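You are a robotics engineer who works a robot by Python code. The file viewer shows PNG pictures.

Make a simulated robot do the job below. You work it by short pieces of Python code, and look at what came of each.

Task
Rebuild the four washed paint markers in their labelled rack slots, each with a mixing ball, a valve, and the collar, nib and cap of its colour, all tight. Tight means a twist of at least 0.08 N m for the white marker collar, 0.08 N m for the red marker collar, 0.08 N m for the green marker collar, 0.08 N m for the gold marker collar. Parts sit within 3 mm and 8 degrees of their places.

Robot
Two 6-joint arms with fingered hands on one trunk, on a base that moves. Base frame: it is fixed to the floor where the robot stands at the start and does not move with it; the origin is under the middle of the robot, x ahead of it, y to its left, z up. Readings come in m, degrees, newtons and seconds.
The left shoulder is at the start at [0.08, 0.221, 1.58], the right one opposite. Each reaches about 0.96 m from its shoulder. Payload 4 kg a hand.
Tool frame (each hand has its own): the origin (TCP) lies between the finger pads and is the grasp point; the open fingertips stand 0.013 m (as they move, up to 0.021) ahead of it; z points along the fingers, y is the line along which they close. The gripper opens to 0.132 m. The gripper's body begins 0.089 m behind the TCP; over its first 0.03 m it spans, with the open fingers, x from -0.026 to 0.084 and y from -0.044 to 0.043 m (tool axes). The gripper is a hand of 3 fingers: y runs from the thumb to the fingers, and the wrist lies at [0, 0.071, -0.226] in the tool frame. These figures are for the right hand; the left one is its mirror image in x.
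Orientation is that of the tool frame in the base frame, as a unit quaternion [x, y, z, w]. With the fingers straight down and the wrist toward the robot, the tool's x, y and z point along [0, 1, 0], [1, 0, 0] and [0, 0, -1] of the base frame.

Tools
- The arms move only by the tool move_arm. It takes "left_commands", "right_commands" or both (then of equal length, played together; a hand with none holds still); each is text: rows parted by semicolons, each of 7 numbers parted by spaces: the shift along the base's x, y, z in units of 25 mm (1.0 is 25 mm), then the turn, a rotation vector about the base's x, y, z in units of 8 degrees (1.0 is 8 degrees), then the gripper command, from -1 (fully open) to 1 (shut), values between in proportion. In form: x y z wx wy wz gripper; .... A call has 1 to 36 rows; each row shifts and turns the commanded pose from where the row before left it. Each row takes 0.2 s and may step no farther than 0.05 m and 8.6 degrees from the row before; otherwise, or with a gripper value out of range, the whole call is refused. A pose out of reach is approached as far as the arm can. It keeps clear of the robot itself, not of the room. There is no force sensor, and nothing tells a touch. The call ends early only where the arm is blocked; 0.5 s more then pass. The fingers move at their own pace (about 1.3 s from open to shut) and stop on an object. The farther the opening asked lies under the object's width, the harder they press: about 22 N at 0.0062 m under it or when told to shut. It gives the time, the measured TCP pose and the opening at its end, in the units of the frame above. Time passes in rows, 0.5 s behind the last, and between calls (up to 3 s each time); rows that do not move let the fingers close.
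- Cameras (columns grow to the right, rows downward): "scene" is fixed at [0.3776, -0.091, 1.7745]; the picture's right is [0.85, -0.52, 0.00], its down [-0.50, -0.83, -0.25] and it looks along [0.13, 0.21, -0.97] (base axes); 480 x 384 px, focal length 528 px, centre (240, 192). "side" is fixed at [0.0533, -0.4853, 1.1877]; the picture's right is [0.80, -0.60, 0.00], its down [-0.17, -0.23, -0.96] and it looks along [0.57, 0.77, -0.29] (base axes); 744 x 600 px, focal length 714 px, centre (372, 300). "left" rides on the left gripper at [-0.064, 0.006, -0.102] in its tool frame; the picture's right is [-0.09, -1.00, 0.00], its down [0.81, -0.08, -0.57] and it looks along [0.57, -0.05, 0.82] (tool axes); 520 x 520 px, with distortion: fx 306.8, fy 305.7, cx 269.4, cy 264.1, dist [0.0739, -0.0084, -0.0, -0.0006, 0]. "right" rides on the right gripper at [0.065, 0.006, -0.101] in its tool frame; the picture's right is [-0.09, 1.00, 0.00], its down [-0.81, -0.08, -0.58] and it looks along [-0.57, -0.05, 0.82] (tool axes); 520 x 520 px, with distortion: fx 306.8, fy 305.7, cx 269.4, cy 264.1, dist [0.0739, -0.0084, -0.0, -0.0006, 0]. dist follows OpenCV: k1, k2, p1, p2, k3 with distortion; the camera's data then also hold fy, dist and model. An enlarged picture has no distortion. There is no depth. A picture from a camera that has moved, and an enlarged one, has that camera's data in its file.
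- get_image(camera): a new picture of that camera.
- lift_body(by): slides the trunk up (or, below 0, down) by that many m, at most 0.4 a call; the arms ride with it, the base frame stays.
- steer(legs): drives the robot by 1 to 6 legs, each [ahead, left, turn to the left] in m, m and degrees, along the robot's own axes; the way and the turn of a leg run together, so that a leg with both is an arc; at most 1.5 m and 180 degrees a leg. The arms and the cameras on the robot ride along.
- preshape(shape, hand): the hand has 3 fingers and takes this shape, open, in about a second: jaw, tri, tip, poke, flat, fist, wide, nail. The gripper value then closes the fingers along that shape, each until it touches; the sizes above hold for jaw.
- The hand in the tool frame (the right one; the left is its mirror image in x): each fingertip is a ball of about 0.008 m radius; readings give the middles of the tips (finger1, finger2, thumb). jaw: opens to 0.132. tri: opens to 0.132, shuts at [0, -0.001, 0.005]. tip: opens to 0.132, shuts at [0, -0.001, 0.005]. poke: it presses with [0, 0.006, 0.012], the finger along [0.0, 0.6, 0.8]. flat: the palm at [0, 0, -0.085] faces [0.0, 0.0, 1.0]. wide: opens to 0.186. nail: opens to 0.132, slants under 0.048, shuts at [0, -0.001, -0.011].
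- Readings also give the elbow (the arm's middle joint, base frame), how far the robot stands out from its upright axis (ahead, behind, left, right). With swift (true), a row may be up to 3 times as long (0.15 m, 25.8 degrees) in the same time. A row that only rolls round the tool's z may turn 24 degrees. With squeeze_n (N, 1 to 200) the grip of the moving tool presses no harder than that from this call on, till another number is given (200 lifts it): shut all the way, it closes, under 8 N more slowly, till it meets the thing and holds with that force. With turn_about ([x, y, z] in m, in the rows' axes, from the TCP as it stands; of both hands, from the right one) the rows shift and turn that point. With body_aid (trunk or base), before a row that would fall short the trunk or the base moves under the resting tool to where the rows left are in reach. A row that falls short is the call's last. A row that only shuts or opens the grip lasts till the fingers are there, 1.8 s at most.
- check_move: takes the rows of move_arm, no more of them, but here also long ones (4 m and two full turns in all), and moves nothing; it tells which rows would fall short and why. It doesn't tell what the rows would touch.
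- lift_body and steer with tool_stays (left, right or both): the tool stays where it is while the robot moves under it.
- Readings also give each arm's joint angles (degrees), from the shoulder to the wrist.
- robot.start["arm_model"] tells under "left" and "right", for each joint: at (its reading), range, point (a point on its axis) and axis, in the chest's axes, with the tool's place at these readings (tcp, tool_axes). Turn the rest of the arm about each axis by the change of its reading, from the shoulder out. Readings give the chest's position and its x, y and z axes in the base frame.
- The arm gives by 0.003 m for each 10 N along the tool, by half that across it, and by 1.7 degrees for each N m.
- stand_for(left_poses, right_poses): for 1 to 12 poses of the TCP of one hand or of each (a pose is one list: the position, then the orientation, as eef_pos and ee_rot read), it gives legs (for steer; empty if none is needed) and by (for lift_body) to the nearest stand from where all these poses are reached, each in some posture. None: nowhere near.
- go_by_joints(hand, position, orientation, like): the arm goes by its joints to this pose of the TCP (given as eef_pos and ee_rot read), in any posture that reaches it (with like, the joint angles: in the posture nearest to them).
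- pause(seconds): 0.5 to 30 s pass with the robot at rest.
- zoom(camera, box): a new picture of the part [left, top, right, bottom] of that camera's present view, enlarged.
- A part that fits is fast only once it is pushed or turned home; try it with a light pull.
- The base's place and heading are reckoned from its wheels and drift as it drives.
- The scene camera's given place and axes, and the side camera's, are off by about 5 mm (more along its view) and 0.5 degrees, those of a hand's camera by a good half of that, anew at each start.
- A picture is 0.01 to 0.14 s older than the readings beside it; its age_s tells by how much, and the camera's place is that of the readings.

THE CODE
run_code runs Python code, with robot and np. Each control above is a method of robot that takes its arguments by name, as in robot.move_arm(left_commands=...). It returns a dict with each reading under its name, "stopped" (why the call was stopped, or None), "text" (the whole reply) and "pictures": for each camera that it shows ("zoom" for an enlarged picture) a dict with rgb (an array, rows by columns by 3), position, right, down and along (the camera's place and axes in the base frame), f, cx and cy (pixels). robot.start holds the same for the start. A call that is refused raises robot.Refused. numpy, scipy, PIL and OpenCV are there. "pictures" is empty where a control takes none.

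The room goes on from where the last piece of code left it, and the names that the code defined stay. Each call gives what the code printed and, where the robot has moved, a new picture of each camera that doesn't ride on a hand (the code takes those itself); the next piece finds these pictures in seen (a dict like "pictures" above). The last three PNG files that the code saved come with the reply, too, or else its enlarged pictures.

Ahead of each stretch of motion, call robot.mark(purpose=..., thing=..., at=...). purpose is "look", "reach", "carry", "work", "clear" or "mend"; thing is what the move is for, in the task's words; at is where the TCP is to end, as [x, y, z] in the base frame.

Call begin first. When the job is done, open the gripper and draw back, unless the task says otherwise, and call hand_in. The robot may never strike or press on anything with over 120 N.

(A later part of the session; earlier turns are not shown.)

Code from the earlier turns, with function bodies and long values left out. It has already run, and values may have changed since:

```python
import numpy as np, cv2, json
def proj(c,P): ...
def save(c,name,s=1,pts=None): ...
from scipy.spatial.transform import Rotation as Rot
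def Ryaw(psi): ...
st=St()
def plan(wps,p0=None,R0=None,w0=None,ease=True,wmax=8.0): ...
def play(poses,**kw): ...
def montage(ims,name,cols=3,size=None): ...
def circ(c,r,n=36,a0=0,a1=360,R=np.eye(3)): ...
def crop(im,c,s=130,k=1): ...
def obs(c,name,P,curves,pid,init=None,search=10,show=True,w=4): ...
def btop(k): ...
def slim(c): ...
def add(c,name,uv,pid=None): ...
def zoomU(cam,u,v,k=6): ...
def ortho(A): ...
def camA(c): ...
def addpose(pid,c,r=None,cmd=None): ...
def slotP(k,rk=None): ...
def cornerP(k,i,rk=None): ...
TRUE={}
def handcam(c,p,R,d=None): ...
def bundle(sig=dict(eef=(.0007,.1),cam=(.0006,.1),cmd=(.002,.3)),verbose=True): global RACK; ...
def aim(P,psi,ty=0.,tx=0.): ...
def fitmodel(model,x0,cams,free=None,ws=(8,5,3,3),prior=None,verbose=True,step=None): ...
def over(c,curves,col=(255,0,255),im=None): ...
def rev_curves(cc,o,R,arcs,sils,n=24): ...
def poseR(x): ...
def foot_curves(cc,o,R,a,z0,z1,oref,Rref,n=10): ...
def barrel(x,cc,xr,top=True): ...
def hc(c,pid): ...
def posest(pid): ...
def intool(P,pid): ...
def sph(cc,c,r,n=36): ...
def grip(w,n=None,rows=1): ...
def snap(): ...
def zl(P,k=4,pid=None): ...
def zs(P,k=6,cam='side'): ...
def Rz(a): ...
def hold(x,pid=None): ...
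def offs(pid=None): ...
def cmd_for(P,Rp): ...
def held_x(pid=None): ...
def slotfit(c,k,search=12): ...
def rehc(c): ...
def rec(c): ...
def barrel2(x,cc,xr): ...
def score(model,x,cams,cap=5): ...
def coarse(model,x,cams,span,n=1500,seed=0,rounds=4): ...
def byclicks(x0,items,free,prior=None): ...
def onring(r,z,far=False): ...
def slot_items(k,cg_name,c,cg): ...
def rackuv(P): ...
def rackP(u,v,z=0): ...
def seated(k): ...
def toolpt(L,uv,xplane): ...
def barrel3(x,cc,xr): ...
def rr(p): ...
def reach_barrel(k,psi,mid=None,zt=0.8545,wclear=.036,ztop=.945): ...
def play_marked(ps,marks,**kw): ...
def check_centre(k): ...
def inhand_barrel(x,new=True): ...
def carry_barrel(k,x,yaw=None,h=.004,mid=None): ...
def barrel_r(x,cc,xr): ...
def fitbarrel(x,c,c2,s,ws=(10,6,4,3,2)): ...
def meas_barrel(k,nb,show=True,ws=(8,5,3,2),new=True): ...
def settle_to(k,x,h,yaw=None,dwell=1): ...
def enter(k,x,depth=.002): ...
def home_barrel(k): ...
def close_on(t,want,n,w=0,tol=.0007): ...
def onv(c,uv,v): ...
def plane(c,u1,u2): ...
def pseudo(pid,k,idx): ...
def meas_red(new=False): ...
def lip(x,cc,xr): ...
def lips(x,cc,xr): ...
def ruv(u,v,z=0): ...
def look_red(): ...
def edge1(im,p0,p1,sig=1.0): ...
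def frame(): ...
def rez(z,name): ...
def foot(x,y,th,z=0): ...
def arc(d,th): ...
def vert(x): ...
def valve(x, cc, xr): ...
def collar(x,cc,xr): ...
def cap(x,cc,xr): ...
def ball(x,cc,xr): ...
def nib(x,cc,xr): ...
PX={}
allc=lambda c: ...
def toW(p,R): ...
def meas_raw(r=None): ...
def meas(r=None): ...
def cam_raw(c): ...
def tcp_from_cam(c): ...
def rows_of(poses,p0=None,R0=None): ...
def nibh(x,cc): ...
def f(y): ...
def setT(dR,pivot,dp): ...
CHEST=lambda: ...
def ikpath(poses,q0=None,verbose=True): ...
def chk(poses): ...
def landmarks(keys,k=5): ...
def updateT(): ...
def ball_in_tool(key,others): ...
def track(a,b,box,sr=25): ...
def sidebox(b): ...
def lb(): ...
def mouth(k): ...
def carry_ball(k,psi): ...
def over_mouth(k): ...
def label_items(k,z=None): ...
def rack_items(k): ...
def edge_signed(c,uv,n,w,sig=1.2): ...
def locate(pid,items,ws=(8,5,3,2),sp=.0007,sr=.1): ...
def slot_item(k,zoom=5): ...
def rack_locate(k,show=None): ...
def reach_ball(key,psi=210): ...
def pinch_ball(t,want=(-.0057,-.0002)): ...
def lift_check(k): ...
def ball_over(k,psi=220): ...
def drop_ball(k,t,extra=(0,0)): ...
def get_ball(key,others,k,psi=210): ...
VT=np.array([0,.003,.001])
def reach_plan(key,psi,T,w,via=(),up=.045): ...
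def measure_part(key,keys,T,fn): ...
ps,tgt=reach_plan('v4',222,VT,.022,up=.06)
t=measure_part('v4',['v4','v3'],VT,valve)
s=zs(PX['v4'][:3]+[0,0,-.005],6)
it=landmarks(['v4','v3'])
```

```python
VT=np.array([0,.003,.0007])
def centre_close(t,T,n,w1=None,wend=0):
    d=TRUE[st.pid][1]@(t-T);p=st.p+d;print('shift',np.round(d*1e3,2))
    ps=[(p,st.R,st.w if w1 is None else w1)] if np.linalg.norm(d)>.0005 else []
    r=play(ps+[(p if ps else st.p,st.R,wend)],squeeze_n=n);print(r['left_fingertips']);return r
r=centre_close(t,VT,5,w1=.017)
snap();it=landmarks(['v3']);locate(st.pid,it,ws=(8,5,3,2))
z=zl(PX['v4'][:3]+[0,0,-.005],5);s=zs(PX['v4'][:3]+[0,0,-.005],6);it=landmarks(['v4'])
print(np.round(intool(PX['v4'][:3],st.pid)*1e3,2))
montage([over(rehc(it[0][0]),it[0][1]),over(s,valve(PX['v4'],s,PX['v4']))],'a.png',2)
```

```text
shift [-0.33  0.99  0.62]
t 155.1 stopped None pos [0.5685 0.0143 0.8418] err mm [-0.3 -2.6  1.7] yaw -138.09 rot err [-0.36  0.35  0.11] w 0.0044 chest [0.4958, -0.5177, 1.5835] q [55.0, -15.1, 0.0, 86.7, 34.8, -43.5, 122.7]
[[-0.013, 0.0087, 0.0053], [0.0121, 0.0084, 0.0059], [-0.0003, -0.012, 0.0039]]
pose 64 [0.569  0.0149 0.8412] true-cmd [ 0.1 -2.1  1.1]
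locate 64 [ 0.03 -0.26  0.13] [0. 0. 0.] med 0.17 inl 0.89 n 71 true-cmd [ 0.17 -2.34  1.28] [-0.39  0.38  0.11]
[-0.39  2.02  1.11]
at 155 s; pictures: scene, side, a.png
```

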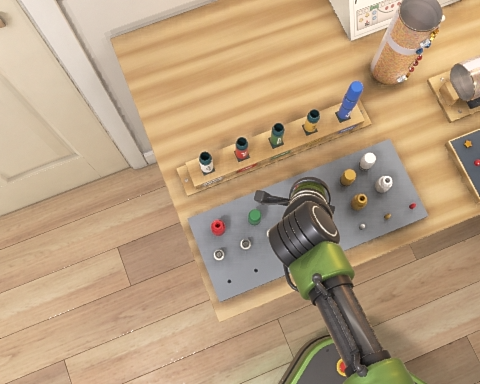

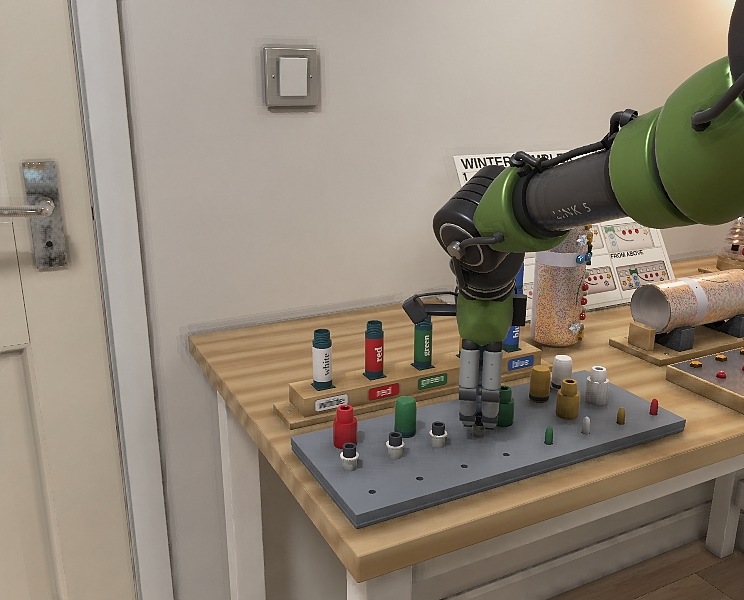

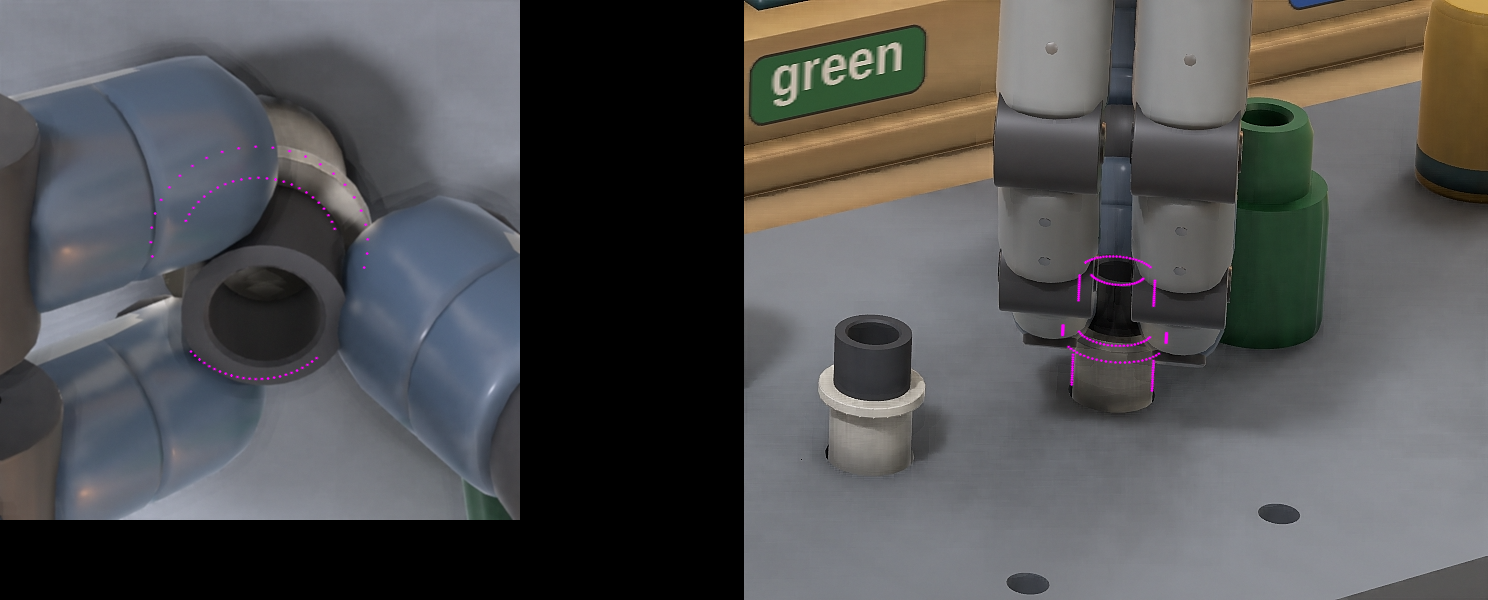

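```python
st.ht=np.array([0,.0018,.0011]);st.hR=Ryaw(222).T@np.eye(3)
def carry_plan(k,psi,ztop,lift=.03,side=(-8,-35,8)):
    m=mouth(k);Rt=Ryaw(psi);tgt=np.r_[m[:2],ztop]-Rt@st.ht-st.off
    ps=plan([dict(p=st.p+[0,0,.014],v=.007),dict(p=st.p+[0,0,lift+.045],v=.02,r=.035),dict(p=tgt+ruv(*side),R=st.offR.T@Rt,v=.035,r=.025),dict(p=tgt,v=.015)])
    return ps+[ps[-1]],tgt
st.off=np.array([.0003,-.0008,.0015])
ps,tgt=carry_plan('gold',222,.948)
for p,R,w in ps: print(np.round(p,4),round(w,3))
chk(ps);Q=ikpath(ps)
```

```text
[0.5689 0.017  0.8437] 0.0
[0.5689 0.017  0.8504] 0.0
[0.5689 0.017  0.8629] 0.0
[0.5689 0.017  0.8821] 0.0
[0.5716 0.0197 0.9007] 0.0
[0.5842 0.0327 0.9197] 0.0
[0.6065 0.0555 0.9296] 0.0
[0.6292 0.0787 0.9384] 0.0
[0.6518 0.1019 0.9471] 0.0
[0.6722 0.1263 0.9526] 0.0
[0.6793 0.1387 0.9518] 0.0
[0.685  0.1516 0.949 ] 0.0
[0.6874 0.1575 0.9476] 0.0
[0.6874 0.1575 0.9476] 0.0
every row is in reach
ik err 0.0000 min [ 43. -17.   0.  83.  20. -56. 123.] max [ 55.   7.   0. 101.  35. -44. 149.] dq [3. 5. 0. 4. 3. 3. 5.]
at 155 s; pictures: scene, side
```

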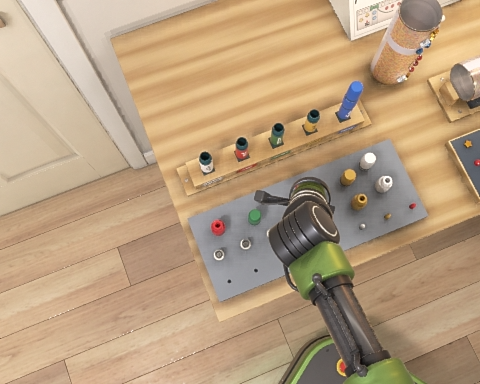

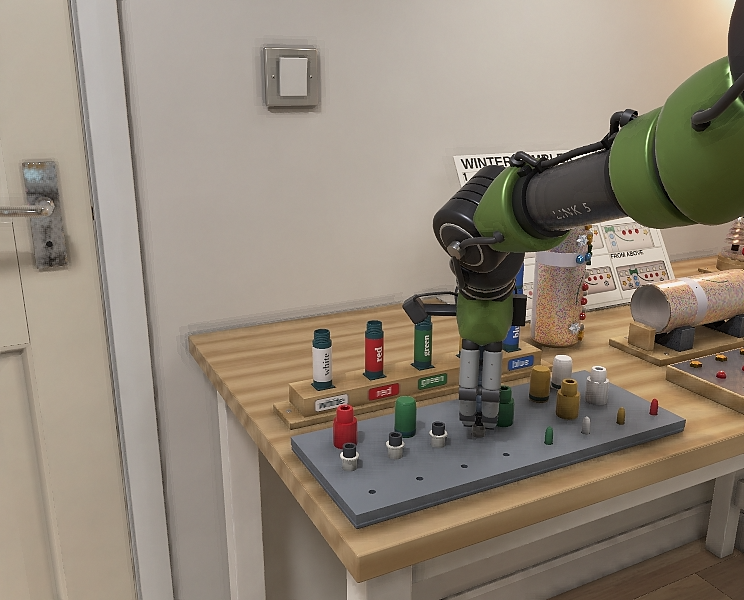

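```python
robot.mark(purpose='carry',thing='valve',at=rr(tgt))
r=play(ps[:4]);print(r['left_fingertips']);snap()
x=held_x();z=zl(x[:3]+[0,0,-.008],4);s=zs(x[:3]+[0,0,-.012],6)
xv=np.r_[x,PX['v4'][6:]]
montage([z,over(s,valve(xv,s,xv))],'a.png',2)
```

```text
t 157.0 stopped None pos [0.5689 0.0152 0.8817] err mm [ 0.  -1.7 -0.4] yaw -138.09 rot err [-0.3   0.2   0.11] w 0.0031 chest [0.4961, -0.5178, 1.5838] q [55.3, -17.6, 0.0, 96.0, 31.5, -49.3, 127.5]
[[-0.0118, 0.0098, 0.0056], [0.0121, 0.0084, 0.0059], [0.0006, -0.0105, 0.0037]]
pose 65 [0.5678 0.0152 0.8819] true-cmd [-1.1 -1.8 -0.1]
at 157 s; pictures: scene, side, a.png
```

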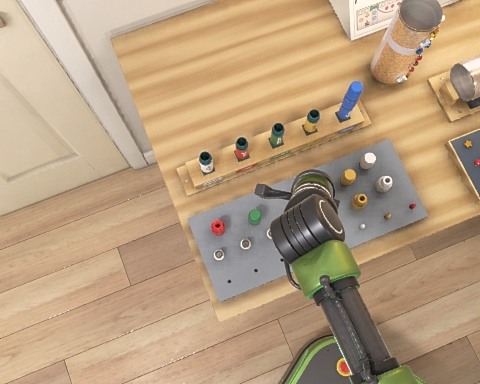

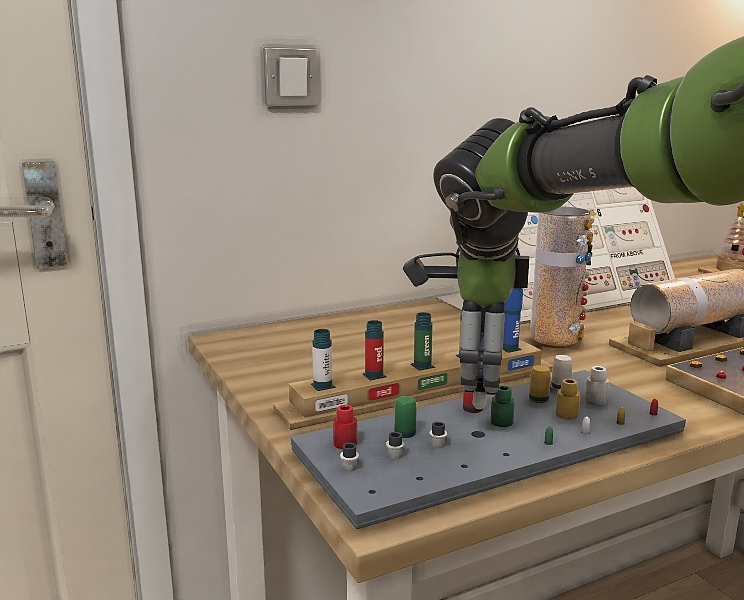

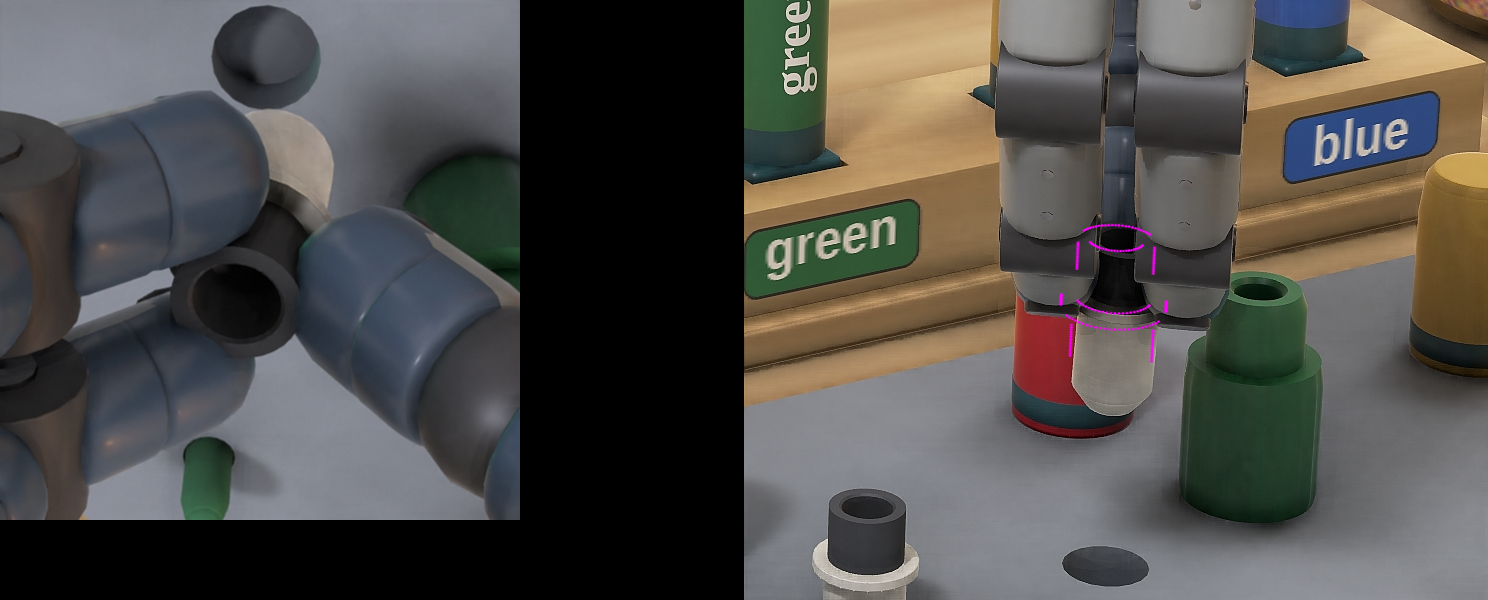

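```python
it=landmarks(['v3','colgreen']);locate(st.pid,it,ws=(8,5,3,2))
x=held_x();z=zl(x[:3]+[0,0,-.010],6);s=zs(x[:3]+[0,0,-.015],6)
def enh(im,g=.6): return np.clip((im/255.)**g*255,0,255).astype(np.uint8)
c=proj(s,x[:3]+[0,0,-.015])[0]
montage([enh(z['rgb']),crop(s['rgb'],c,130,2)],'a.png',2);print(c)
```

```text
locate 65 [ 0.88 -0.34  0.7 ] [-0.   -0.02  0.04] med 0.22 inl 0.73 n 103 true-cmd [-0.25 -2.1   0.55] [-0.33  0.18  0.17]
[373.8183 301.1316]
at 157 s; pictures: a.png
```

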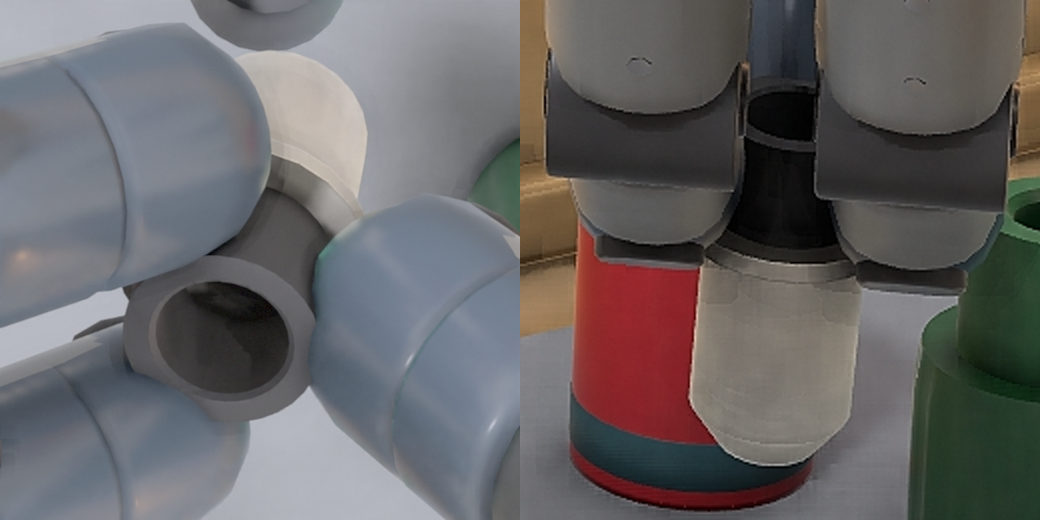

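```python
def arc(o,R,cc,r,z,a0,a1,n=20):
    q=R.T@(cc['position']-o);az=np.degrees(np.arctan2(q[1],q[0]));return circ(o+R@[0,0,z],r,n,az+a0,az+a1,R)
def sil(o,R,cc,r1,z1,r2,z2,sg,n=14):
    q=R.T@(cc['position']-o);az=np.arctan2(q[1],q[0]);D=np.hypot(q[0],q[1]);k=(r2-r1)/(z2-z1)
    t=az+sg*np.arccos(np.clip((r1+k*(q[2]-z1))/D,-1,1));e=np.array([np.cos(t),np.sin(t),0])
    return o+np.linspace(r1*e+[0,0,z1],r2*e+[0,0,z2],n)@R.T
def valveH(x,cc,xr):
    o,R=vert(x);rt,ri,rb,z1,z2,r2=x[6:12]
    if cc['name']=='left':
        return [arc(o,R,cc,rt,0,130,230),arc(o,R,cc,rt,0,-25,25,10),arc(o,R,cc,ri,0,0,350,36),sil(o,R,cc,rb,-.019,rb,z1,1),arc(o,R,cc,rb,z1,-5,75)]
    return [sil(o,R,cc,rb,-.016,rb,z1+.001,1),sil(o,R,cc,rb,-.016,rb,z1+.001,-1),sil(o,R,cc,rb,z1-.0005,r2,z2,1,6),sil(o,R,cc,rb,z1-.0005,r2,z2,-1,6),arc(o,R,cc,r2,z2,-55,55),arc(o,R,cc,rt,0,-20,20,8)]
x0=np.r_[held_x(),.00675,.0049,.00728,-.029,-.033,.0055];x0[5]=0
x0=byclicks(x0,[(z,lambda x,c:x[:3],(224,337)),(z,lambda x,c:arc(*vert(x),c,x[8],x[9],0,1,2)[0],(285,51)),(s,lambda x,c:arc(*vert(x),c,x[11],x[10],0,1,2)[0],(c[0]-130+(778-520)/2,c[1]-130+465/2)),(s,lambda x,c:arc(*vert(x),c,x[6],0,0,1,2)[0],(c[0]-130+(790-520)/2,c[1]-130+150/2))],[0,1,2,3,4,9,10],prior=[.002,.002,.001,10,10,1,1,1,1,.003,.003,1])
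print(np.round(x0,4))
xv=fitmodel(valveH,x0,[z,s],free=[0,1,2,3,4,7,9,10,11],ws=(8,5,3,3),prior=[.002,.002,.001,10,10,1,1,.001,1,.003,.003,.002])
print(np.round(xv,4));hold(xv);print('ht',st.ht*1e3,'axis in tool',np.round(st.hR[:,2],3))
montage([over(z,valveH(xv,z,xv),im=enh(z['rgb'])),crop(over(s,valveH(xv,s,xv)),c,130,2)],'a.png',2)
```

```text
[ 0.566   0.012   0.8815  2.5622 -3.5146  0.      0.0068  0.0049  0.0073 -0.0324 -0.0324  0.0055]
    left n 77 / 100 med 0.48 inl 0.66
    side n 67 / 68 med 0.23 inl 0.90
[ 0.5659  0.0119  0.8819  5.7038 -3.9956  0.      0.0068  0.0045  0.0073 -0.0317 -0.0339  0.0047]
ht [0.3959 4.01   0.7557] axis in tool [ 0.028  0.118 -0.993]
at 157 s; pictures: a.png
```

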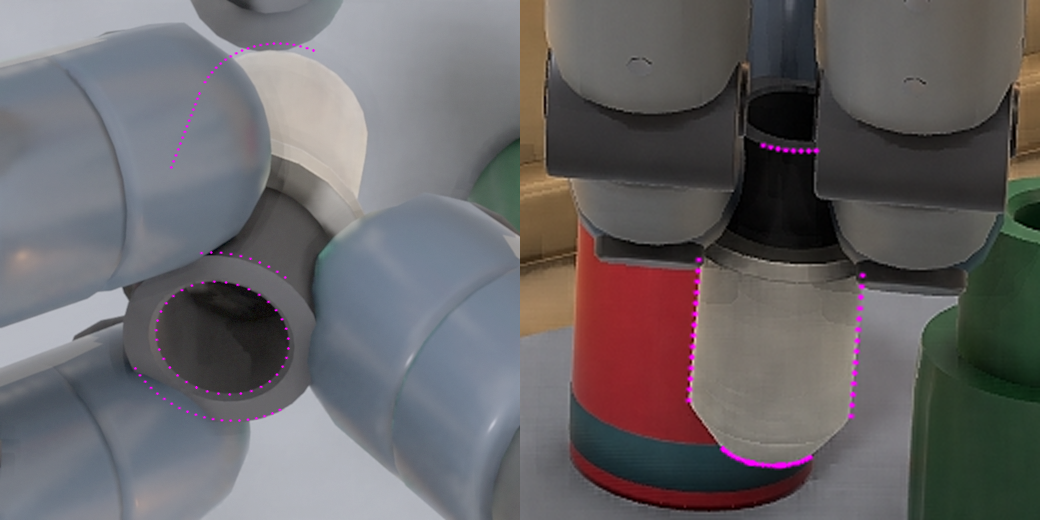

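```python
def valveH(x,cc,xr):
    o,R=vert(x);rt,ri,rb,z1,z2,r2=x[6:12]
    if cc['name']=='left':
        return [arc(o,R,cc,rt,0,130,230),arc(o,R,cc,rt,0,-25,25,10),arc(o,R,cc,ri,0,0,350,36),sil(o,R,cc,rb,-.019,rb,z1,-1),arc(o,R,cc,rb,z1,-80,10)]
    return [sil(o,R,cc,rb,-.016,rb,z1+.001,1),sil(o,R,cc,rb,-.016,rb,z1+.001,-1),arc(o,R,cc,rb,z1,-40,40,12),arc(o,R,cc,rb,z1,-85,-62,5),arc(o,R,cc,rb,z1,62,85,5),arc(o,R,cc,r2,z2,-50,50),arc(o,R,cc,rt,0,-20,20,8)]
x0=xv.copy()
x0=byclicks(x0,[(z,lambda x,c:x[:3],(224,337)),(z,lambda x,c:sil(*vert(x),c,x[8],-.019,x[8],x[9],-1)[-1],(367,135)),(s,lambda x,c:arc(*vert(x),c,x[11],x[10],0,1,2)[0],(c[0]-130+(778-520)/2,c[1]-130+465/2)),(s,lambda x,c:arc(*vert(x),c,x[6],0,0,1,2)[0],(c[0]-130+(790-520)/2,c[1]-130+150/2))],[0,1,2,3,4,9,10],prior=[.002,.002,.001,10,10,1,1,1,1,.001,.001,1])
print(np.round(x0,4))
xv=fitmodel(valveH,x0,[z,s],free=[0,1,2,3,4,7,8,9,10,11],ws=(8,5,3,3),prior=[.002,.002,.001,10,10,1,1,.001,.001,.003,.003,.002])
print(np.round(xv,4));hold(xv);print('ht',st.ht*1e3,'axis in tool',np.round(st.hR[:,2],3))
montage([over(z,valveH(xv,z,xv),im=enh(z['rgb'])),crop(over(s,valveH(xv,s,xv)),c,130,2)],'a.png',2)
```

```text
[ 0.566   0.012   0.8816  3.664  -4.3777  0.      0.0068  0.0045  0.0073 -0.0345 -0.0333  0.0047]
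    left n 86 / 100 med 0.47 inl 0.67
    side n 68 / 78 med 0.34 inl 0.72
[ 0.5659  0.0119  0.8818  5.5786 -3.6597  0.      0.0068  0.0045  0.0072 -0.0342 -0.0338  0.0047]
ht [0.4233 4.0101 0.7879] axis in tool [ 0.03   0.112 -0.993]
at 157 s; pictures: a.png
```

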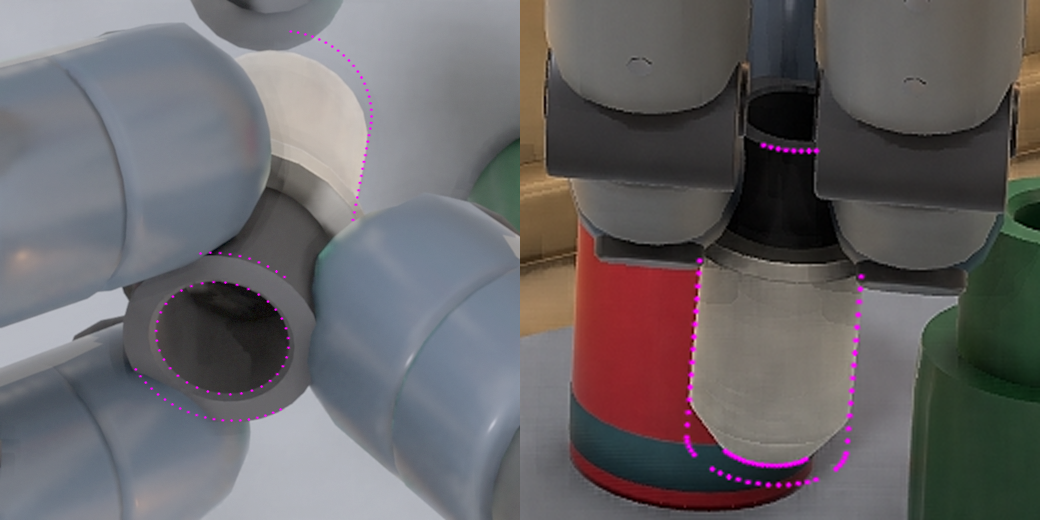

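```python
x0=xv.copy();x0[9]=-.0300;x0[10]=-.0337
xv=fitmodel(valveH,x0,[z,s],free=[0,1,2,3,4,7,8,9,10,11],ws=(6,4,3,3),prior=[.002,.002,.001,10,10,1,1,.001,.001,.003,.003,.002])
print(np.round(xv,5));hold(xv);print('ht',st.ht*1e3,'axis in tool',np.round(st.hR[:,2],3))
montage([over(z,valveH(xv,z,xv),im=enh(z['rgb'])),crop(over(s,valveH(xv,s,xv)),c,130,2)],'a.png',2)
```

```text
left n 98 / 100 med 0.36 inl 0.78
    side n 75 / 78 med 0.26 inl 0.92
[ 0.5659  0.0119  0.8818  5.5921 -3.633   0.      0.0067  0.0045  0.0072 -0.03   -0.0337  0.0047]
ht [0.4372 4.0074 0.8004] axis in tool [ 0.031  0.112 -0.993]
at 157 s; pictures: a.png
```

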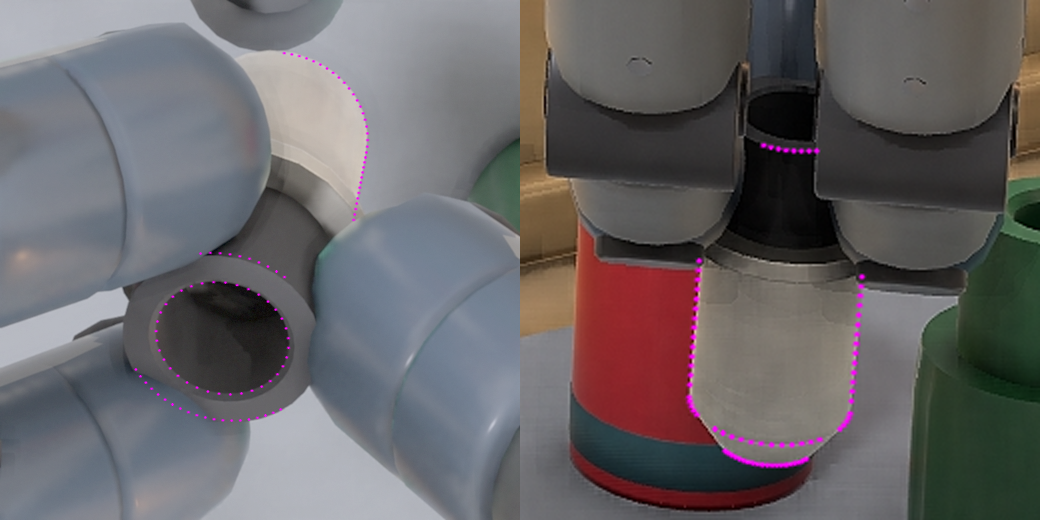

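```python
VDIM=xv[6:].copy()
def upright_cmd(P,psi):
    """command that puts the held part's origin at P with its axis vertical, hand yaw about psi"""
    R0=Ryaw(psi);a=R0@st.hR[:,2];rv=np.cross(a,[0,0,1]);rv=rv/max(np.linalg.norm(rv),1e-9)*np.arccos(np.clip(a[2],-1,1))
    R=Rot.from_rotvec(rv).as_matrix()@R0
    return np.array(P)-R@st.ht-st.off,st.offR.T@R
st.off=np.array([.0002,-.0014,.0015])
m=mouth('gold');tgt,Rt=upright_cmd(m+[0,0,.0337+.003],222)
ps=plan([dict(p=st.p+[.004,.004,.04],v=.02,r=.03),dict(p=tgt+ruv(-10,-35,14),R=Rt,v=.035,r=.025),dict(p=tgt+[0,0,.006],v=.02,r=.005),dict(p=tgt,v=.008)]);ps+=[ps[-1]]
chk(ps);Q=ikpath(ps)
def see_valve(k,show=True):
    snap();rack_locate(k);x=held_x();x[5]=0;x=np.r_[x,VDIM];z=zl(x[:3]+[0,0,-.016],5);s=zs(x[:3]+[0,0,-.022],6);m=mouth(k)
    x=fitmodel(valveH,x,[z,s],free=[0,1,2,3,4],ws=(8,5,3,3),prior=[.002,.002,.001,5,5]+[1]*7);hold(x)
    o,R=vert(x);tip=o+R@[0,0,-.0337];print('valve',np.round(x[:5],4),'tip-mouth mm',np.round((tip-m)*1e3,2),'ht',np.round(st.ht*1e3,2),np.round(st.hR[:,2],3))
    cv=lambda c:rev_curves(c,m,np.eye(3),[(.0079,0,'near',80),(.0115,-.0178,'near',60)],[])
    c=proj(s,x[:3]+[0,0,-.028])[0]
    montage([over(z,cv(z),(0,255,0),over(z,valveH(x,z,x),im=enh(z['rgb']))),crop(over(s,cv(s),(0,255,0),over(s,valveH(x,s,x))),c,130,2)],'a.png',2)
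    return x,tip
r=play(ps);x,tip=see_valve('gold')
```

```text
every row is in reach
ik err 0.0000 min [ 42. -17.   0.  76.  17. -62. 129.] max [ 55.  12.   0. 101.  30. -51. 152.] dq [3. 5. 0. 5. 3. 3. 5.]
t 160.3 stopped None pos [0.6889 0.1601 0.9413] err mm [-0.   0.1  1.7] yaw -138.19 rot err [-0.14  0.39  0.  ] w 0.0031 chest [0.4965, -0.5162, 1.5828] q [42.0, 10.7, 0.0, 77.7, 17.1, -58.7, 151.0]
pose 66 [0.6887 0.1597 0.9412] true-cmd [-0.2 -0.2  1.6]
locate 66 [ 0.7  -0.99  0.32] [-0.04 -0.02  0.02] med 0.14 inl 0.97 n 65 true-cmd [ 0.49 -1.24  1.93] [-0.2   0.34  0.08]
    left n 97 / 100 med 0.52 inl 0.69
    side n 76 / 78 med 0.48 inl 0.67
valve [0.6868 0.1552 0.9406 1.7425 0.8852] tip-mouth mm [-0.07  0.8   2.87] ht [0.82 4.07 1.41] [ 0.061  0.122 -0.991]
at 160 s; pictures: scene, side, a.png
```

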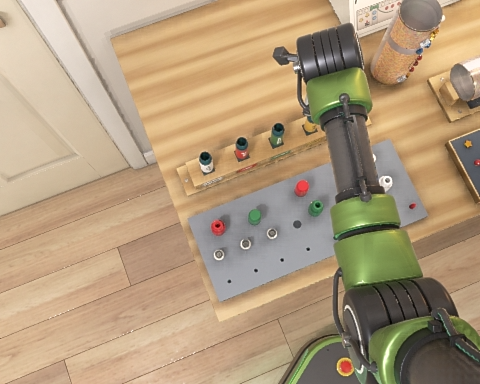

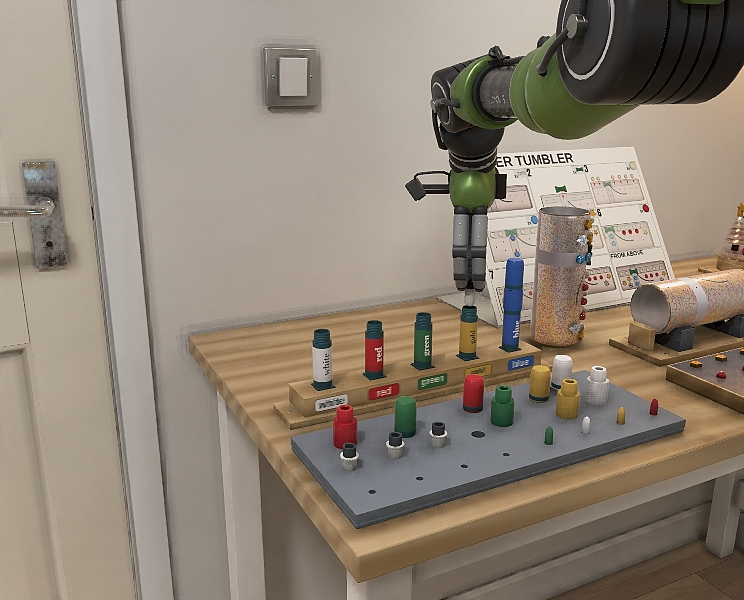

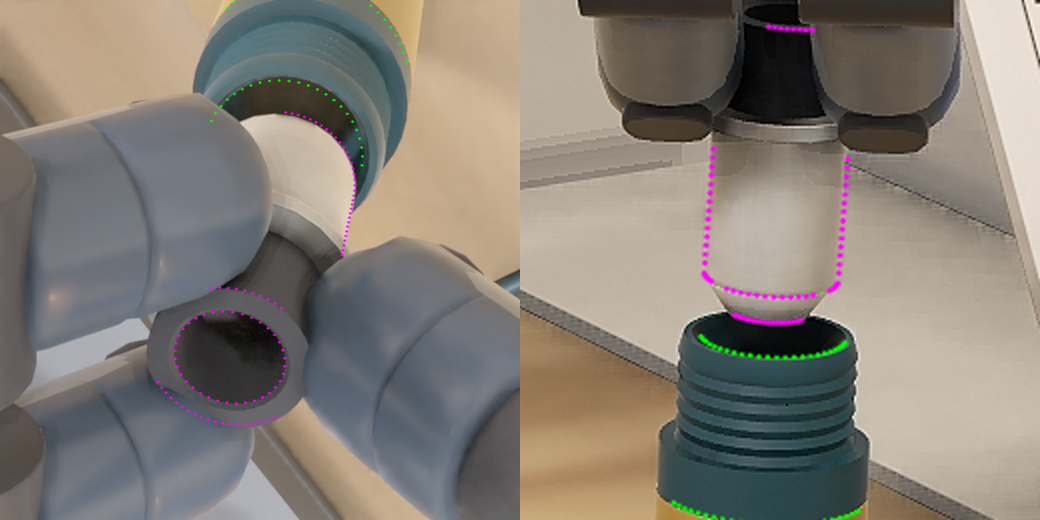

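```python
p0=st.p.copy();d=np.array([-.0005,.0001,0])
zs_=[-.003,-.008,-.014,-.020,-.024,-.026,-.026]
robot.mark(purpose='work',thing='valve',at=rr(p0+d+[0,0,zs_[-1]]))
r=play([(p0+d+[0,0,h],st.R,0) for h in zs_]);print(r['left_fingertips'])
def see_seat(k,name='a.png'):
    snap();rack_locate(k);m=mouth(k);z=zl(m+[0,0,.002],5);s=zs(m,6);c=proj(s,m)[0]
    x=np.r_[m+[0,0,.0117],0,0,0];o,R=vert(x)
    cv=lambda cc:[arc(o,R,cc,.00675,0,-30,30,8),arc(o,R,cc,.00935,-.0117,-60,60,12),arc(m,R,cc,.0115,-.0178,-60,60,12)]
    montage([over(z,cv(z),im=enh(z['rgb'])),crop(over(s,cv(s),im=enh(s['rgb'],.75)),c,130,2)],name,2);return z,s
z,s=see_seat('gold')
```

```text
t 161.9 stopped None pos [0.6887 0.1578 0.9167] err mm [ 0.3 -2.3  3.1] yaw -138.19 rot err [-0.14  0.39  0.  ] w 0.0034 chest [0.496, -0.5169, 1.5833] q [42.1, 11.7, 0.0, 72.2, 18.1, -54.4, 149.2]
[[-0.0118, 0.0098, 0.0056], [0.0119, 0.0098, 0.0049], [0.0006, -0.0105, 0.0037]]
pose 67 [0.6875 0.1589 0.9165] true-cmd [-0.9 -1.2  2.9]
locate 67 [1.13 0.04 0.19] [ 0.   -0.03  0.02] med 0.24 inl 0.95 n 63 true-cmd [ 0.25 -1.13  3.09] [-0.17  0.37  0.07]
at 162 s; pictures: scene, side, a.png
```

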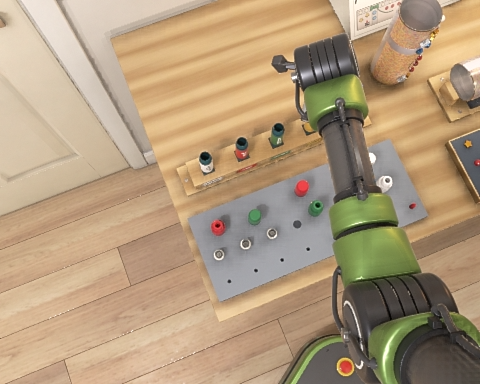

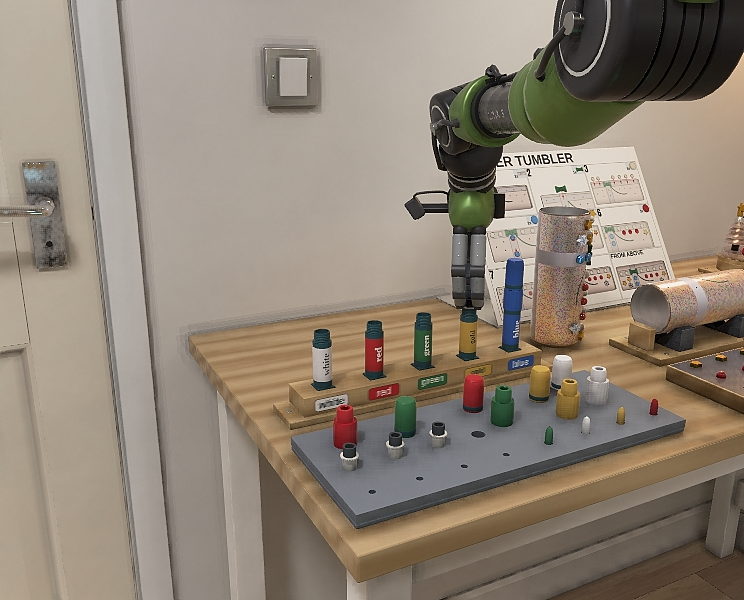

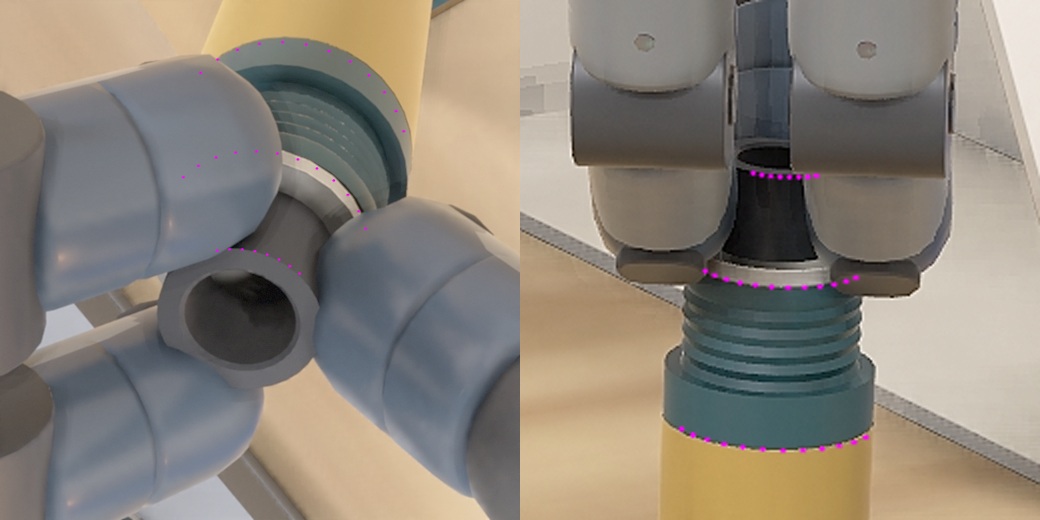

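```python
p1=st.p.copy()
r=play([(p1+[0,0,-.0025],st.R,0)]*2);print(r['left_fingertips'])
z,s=see_seat('gold','a.png')
r=play([(p1+[0,0,h],st.R,0) for h in(.001,.004,.004)]);print(r['left_fingertips'])
z,s=see_seat('gold','b.png')
```

```text
t 162.4 stopped None pos [0.6888 0.1578 0.9164] err mm [ 0.4 -2.3  5.3] yaw -138.19 rot err [-0.14  0.39  0.  ] w 0.0039 chest [0.4967, -0.5176, 1.5847] q [42.0, 11.8, 0.0, 71.8, 18.1, -54.3, 149.2]
[[-0.0118, 0.0098, 0.0056], [0.0119, 0.0098, 0.0049], [0.0006, -0.0105, 0.0037]]
pose 68 [0.6876 0.1589 0.9162] true-cmd [-0.8 -1.2  5.1]
locate 68 [1.15 0.04 0.2 ] [ 0.   -0.03  0.02] med 0.23 inl 0.98 n 62 true-cmd [ 0.36 -1.12  5.29] [-0.17  0.38  0.08]
t 163.5 stopped None pos [0.6879 0.1596 0.9192] err mm [-0.5 -0.5  1.6] yaw -138.19 rot err [-0.14  0.39  0.  ] w 0.004 chest [0.4978, -0.517, 1.583] q [42.1, 11.5, 0.0, 72.8, 18.0, -54.8, 149.3]
[[-0.0118, 0.0098, 0.0056], [0.0119, 0.0098, 0.0049], [0.0006, -0.0105, 0.0037]]
pose 69 [0.6876 0.159  0.9184] true-cmd [-0.8 -1.   0.8]
locate 69 [0.85 0.31 0.1 ] [ 0.01 -0.03 -0.01] med 0.25 inl 0.98 n 64 true-cmd [ 0.07 -0.7   0.9 ] [-0.19  0.39  0.03]
at 164 s; pictures: scene, side, a.png, b.png
```

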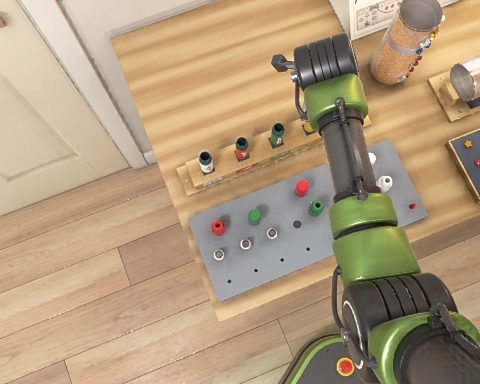

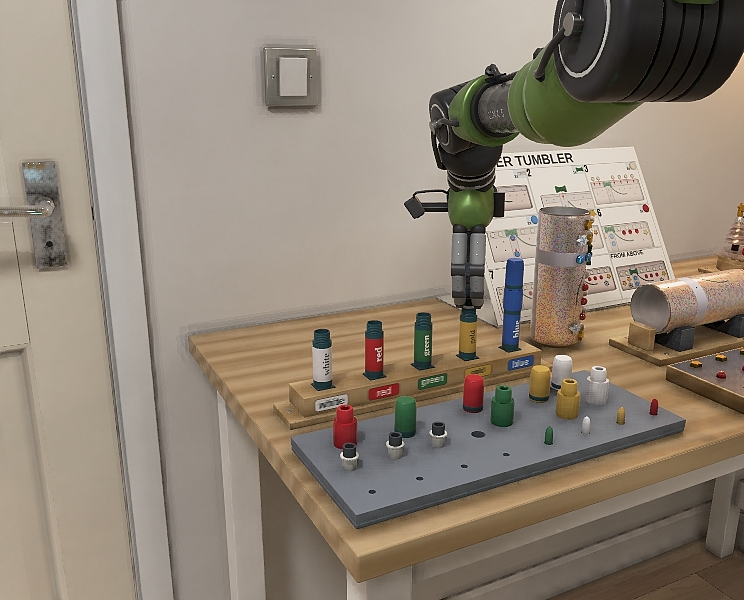

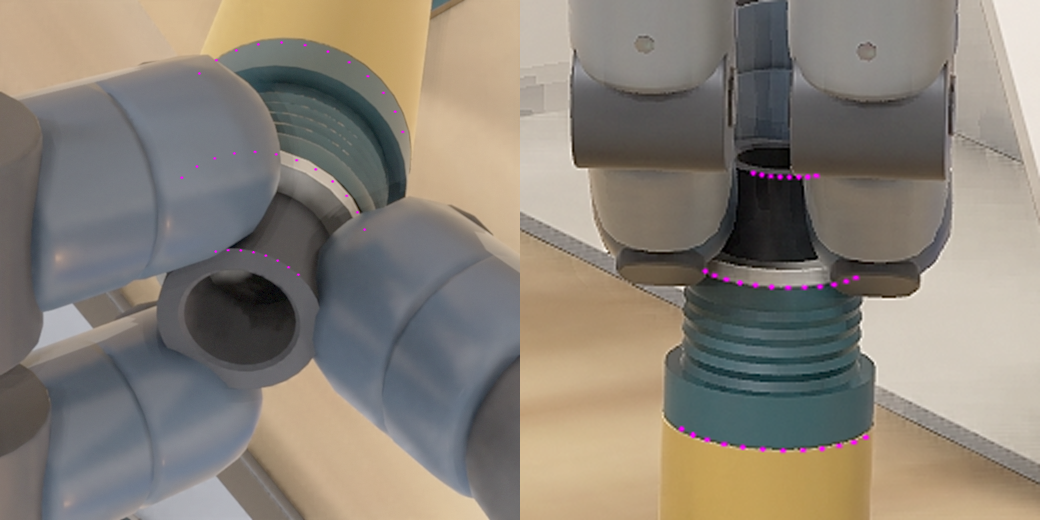

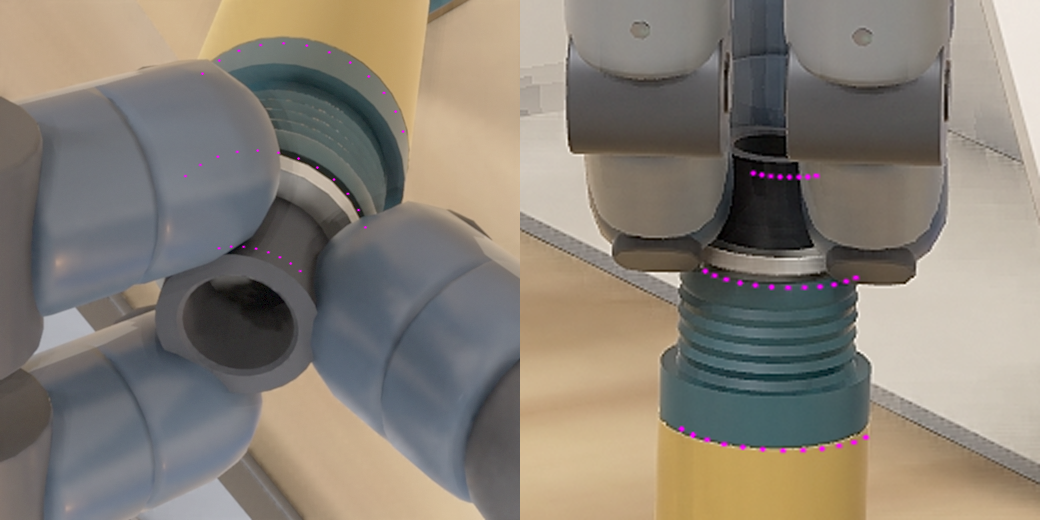

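```python
pc=p1+[-.0002,-.0003,0]
r=play([(pc+[0,0,h],st.R,0) for h in(.012,.021,.014,.006,.001)])
r=play([(pc+[0,0,h],st.R,0) for h in(-.003,-.0065,-.0065)],squeeze_n=9);print(r['left_fingertips'])
z,s=see_seat('gold','a.png')
r=play([(pc+[0,0,h],st.R,0) for h in(-.001,.003,.0045,.0045)]);print(r['left_fingertips'])
z,s=see_seat('gold','b.png')
```

```text
t 165.2 stopped None pos [0.6886 0.1591 0.917 ] err mm [ 0.4 -0.7  2.4] yaw -138.19 rot err [-0.14  0.39  0.  ] w 0.004 chest [0.4979, -0.517, 1.5831] q [42.0, 11.4, 0.0, 72.6, 18.0, -54.5, 149.2]
t 166.0 stopped None pos [0.6886 0.1592 0.9165] err mm [ 0.4 -0.6  9.4] yaw -138.08 rot err [-0.03  0.35  0.1 ] w 0.0041 chest [0.4959, -0.52, 1.5835] q [42.0, 12.0, 0.0, 71.4, 18.1, -53.9, 149.1]
[[-0.0118, 0.0098, 0.0056], [0.0125, 0.0083, 0.0054], [0.0, -0.0095, 0.0027]]
pose 70 [0.6881 0.1592 0.9164] true-cmd [-0.1 -0.5  9.3]
locate 70 [ 0.25 -0.49  0.16] [-0.01 -0.01 -0.  ] med 0.13 inl 0.97 n 64 true-cmd [ 0.16 -1.04  9.45] [-0.04  0.34  0.19]
t 166.9 stopped None pos [0.688  0.1589 0.9186] err mm [-0.2 -0.9  0.5] yaw -138.19 rot err [-0.19  0.28  0.01] w 0.0036 chest [0.4971, -0.5149, 1.583] q [42.1, 11.3, 0.0, 73.0, 18.0, -54.9, 149.4]
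[[-0.0118, 0.0098, 0.0056], [0.0127, 0.0102, 0.0055], [0.0, -0.0095, 0.0027]]
pose 71 [0.6874 0.1595 0.9185] true-cmd [-0.8 -0.3  0.4]
locate 71 [ 0.73 -0.98  0.37] [-0.03 -0.01  0.03] med 0.13 inl 0.98 n 61 true-cmd [-0.08 -1.24  0.77] [-0.24  0.34  0.06]
at 167 s; pictures: scene, side, a.png, b.png
```

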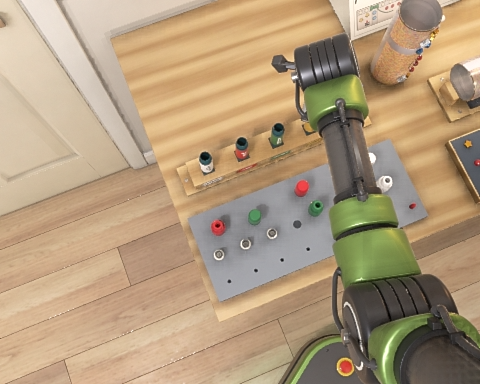

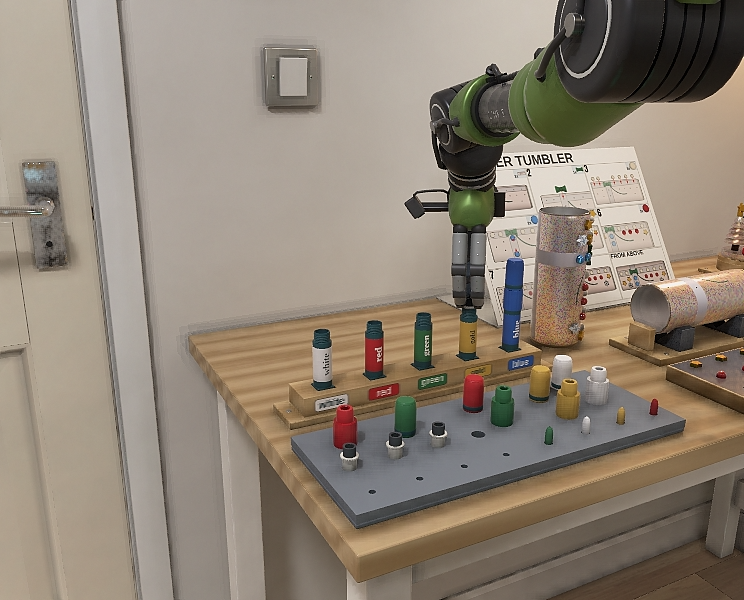

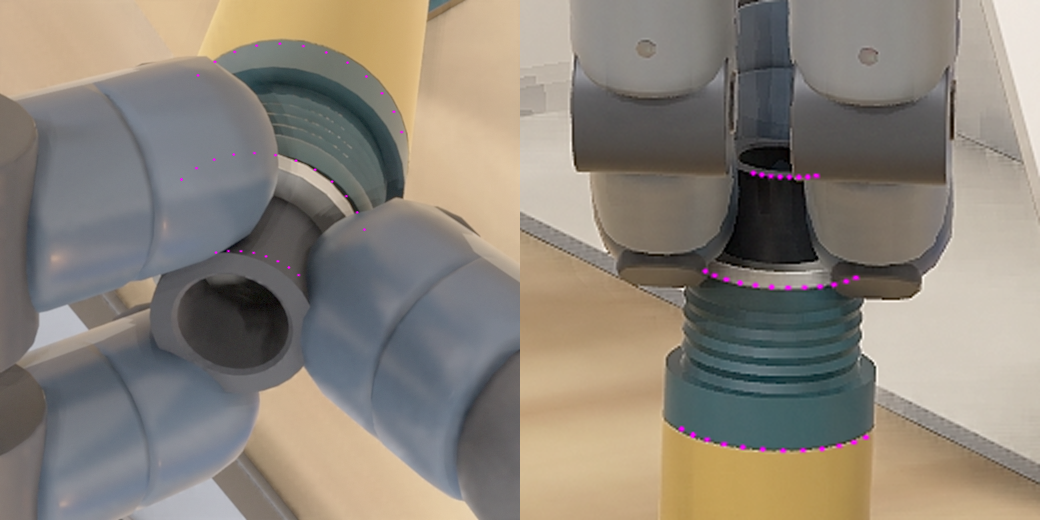

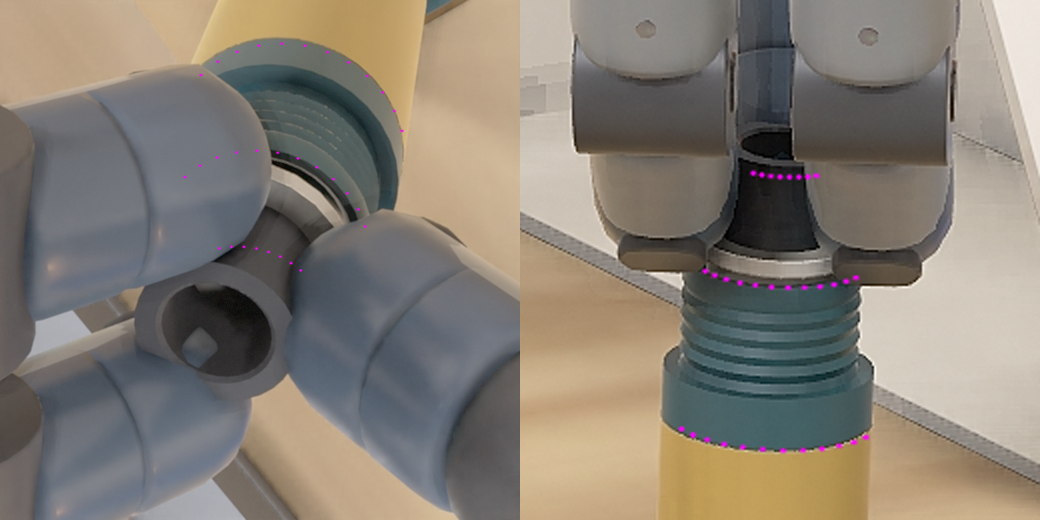

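```python
r=play([(pc+[0,0,.0012],st.R,0)],squeeze_n=5)
robot.mark(purpose='clear',thing='valve',at=rr(st.p))
r=play([(st.p,st.R,.022)])
z,s=see_seat('gold','a.png')
```

```text
t 168.1 stopped None pos [0.6895 0.1586 0.9171] err mm [ 1.3 -1.2  2.3] yaw -138.19 rot err [-0.19  0.28  0.01] w 0.0033 chest [0.4966, -0.517, 1.5845] q [42.1, 11.6, 0.0, 72.4, 18.0, -54.5, 149.2]
t 169.4 stopped None pos [0.6876 0.1598 0.916 ] err mm [-0.6  0.   1.2] yaw -138.19 rot err [-0.19  0.28  0.01] w 0.0225 chest [0.4978, -0.5163, 1.5838] q [42.1, 11.5, 0.0, 72.3, 18.1, -54.3, 149.1]
pose 72 [0.6874 0.1597 0.9153] true-cmd [-0.8 -0.1  0.6]
locate 72 [ 0.64 -0.86  0.34] [-0.02 -0.01  0.03] med 0.14 inl 0.95 n 64 true-cmd [-0.17 -0.93  0.89] [-0.21  0.3   0.05]
at 169 s; pictures: scene, side, a.png
```

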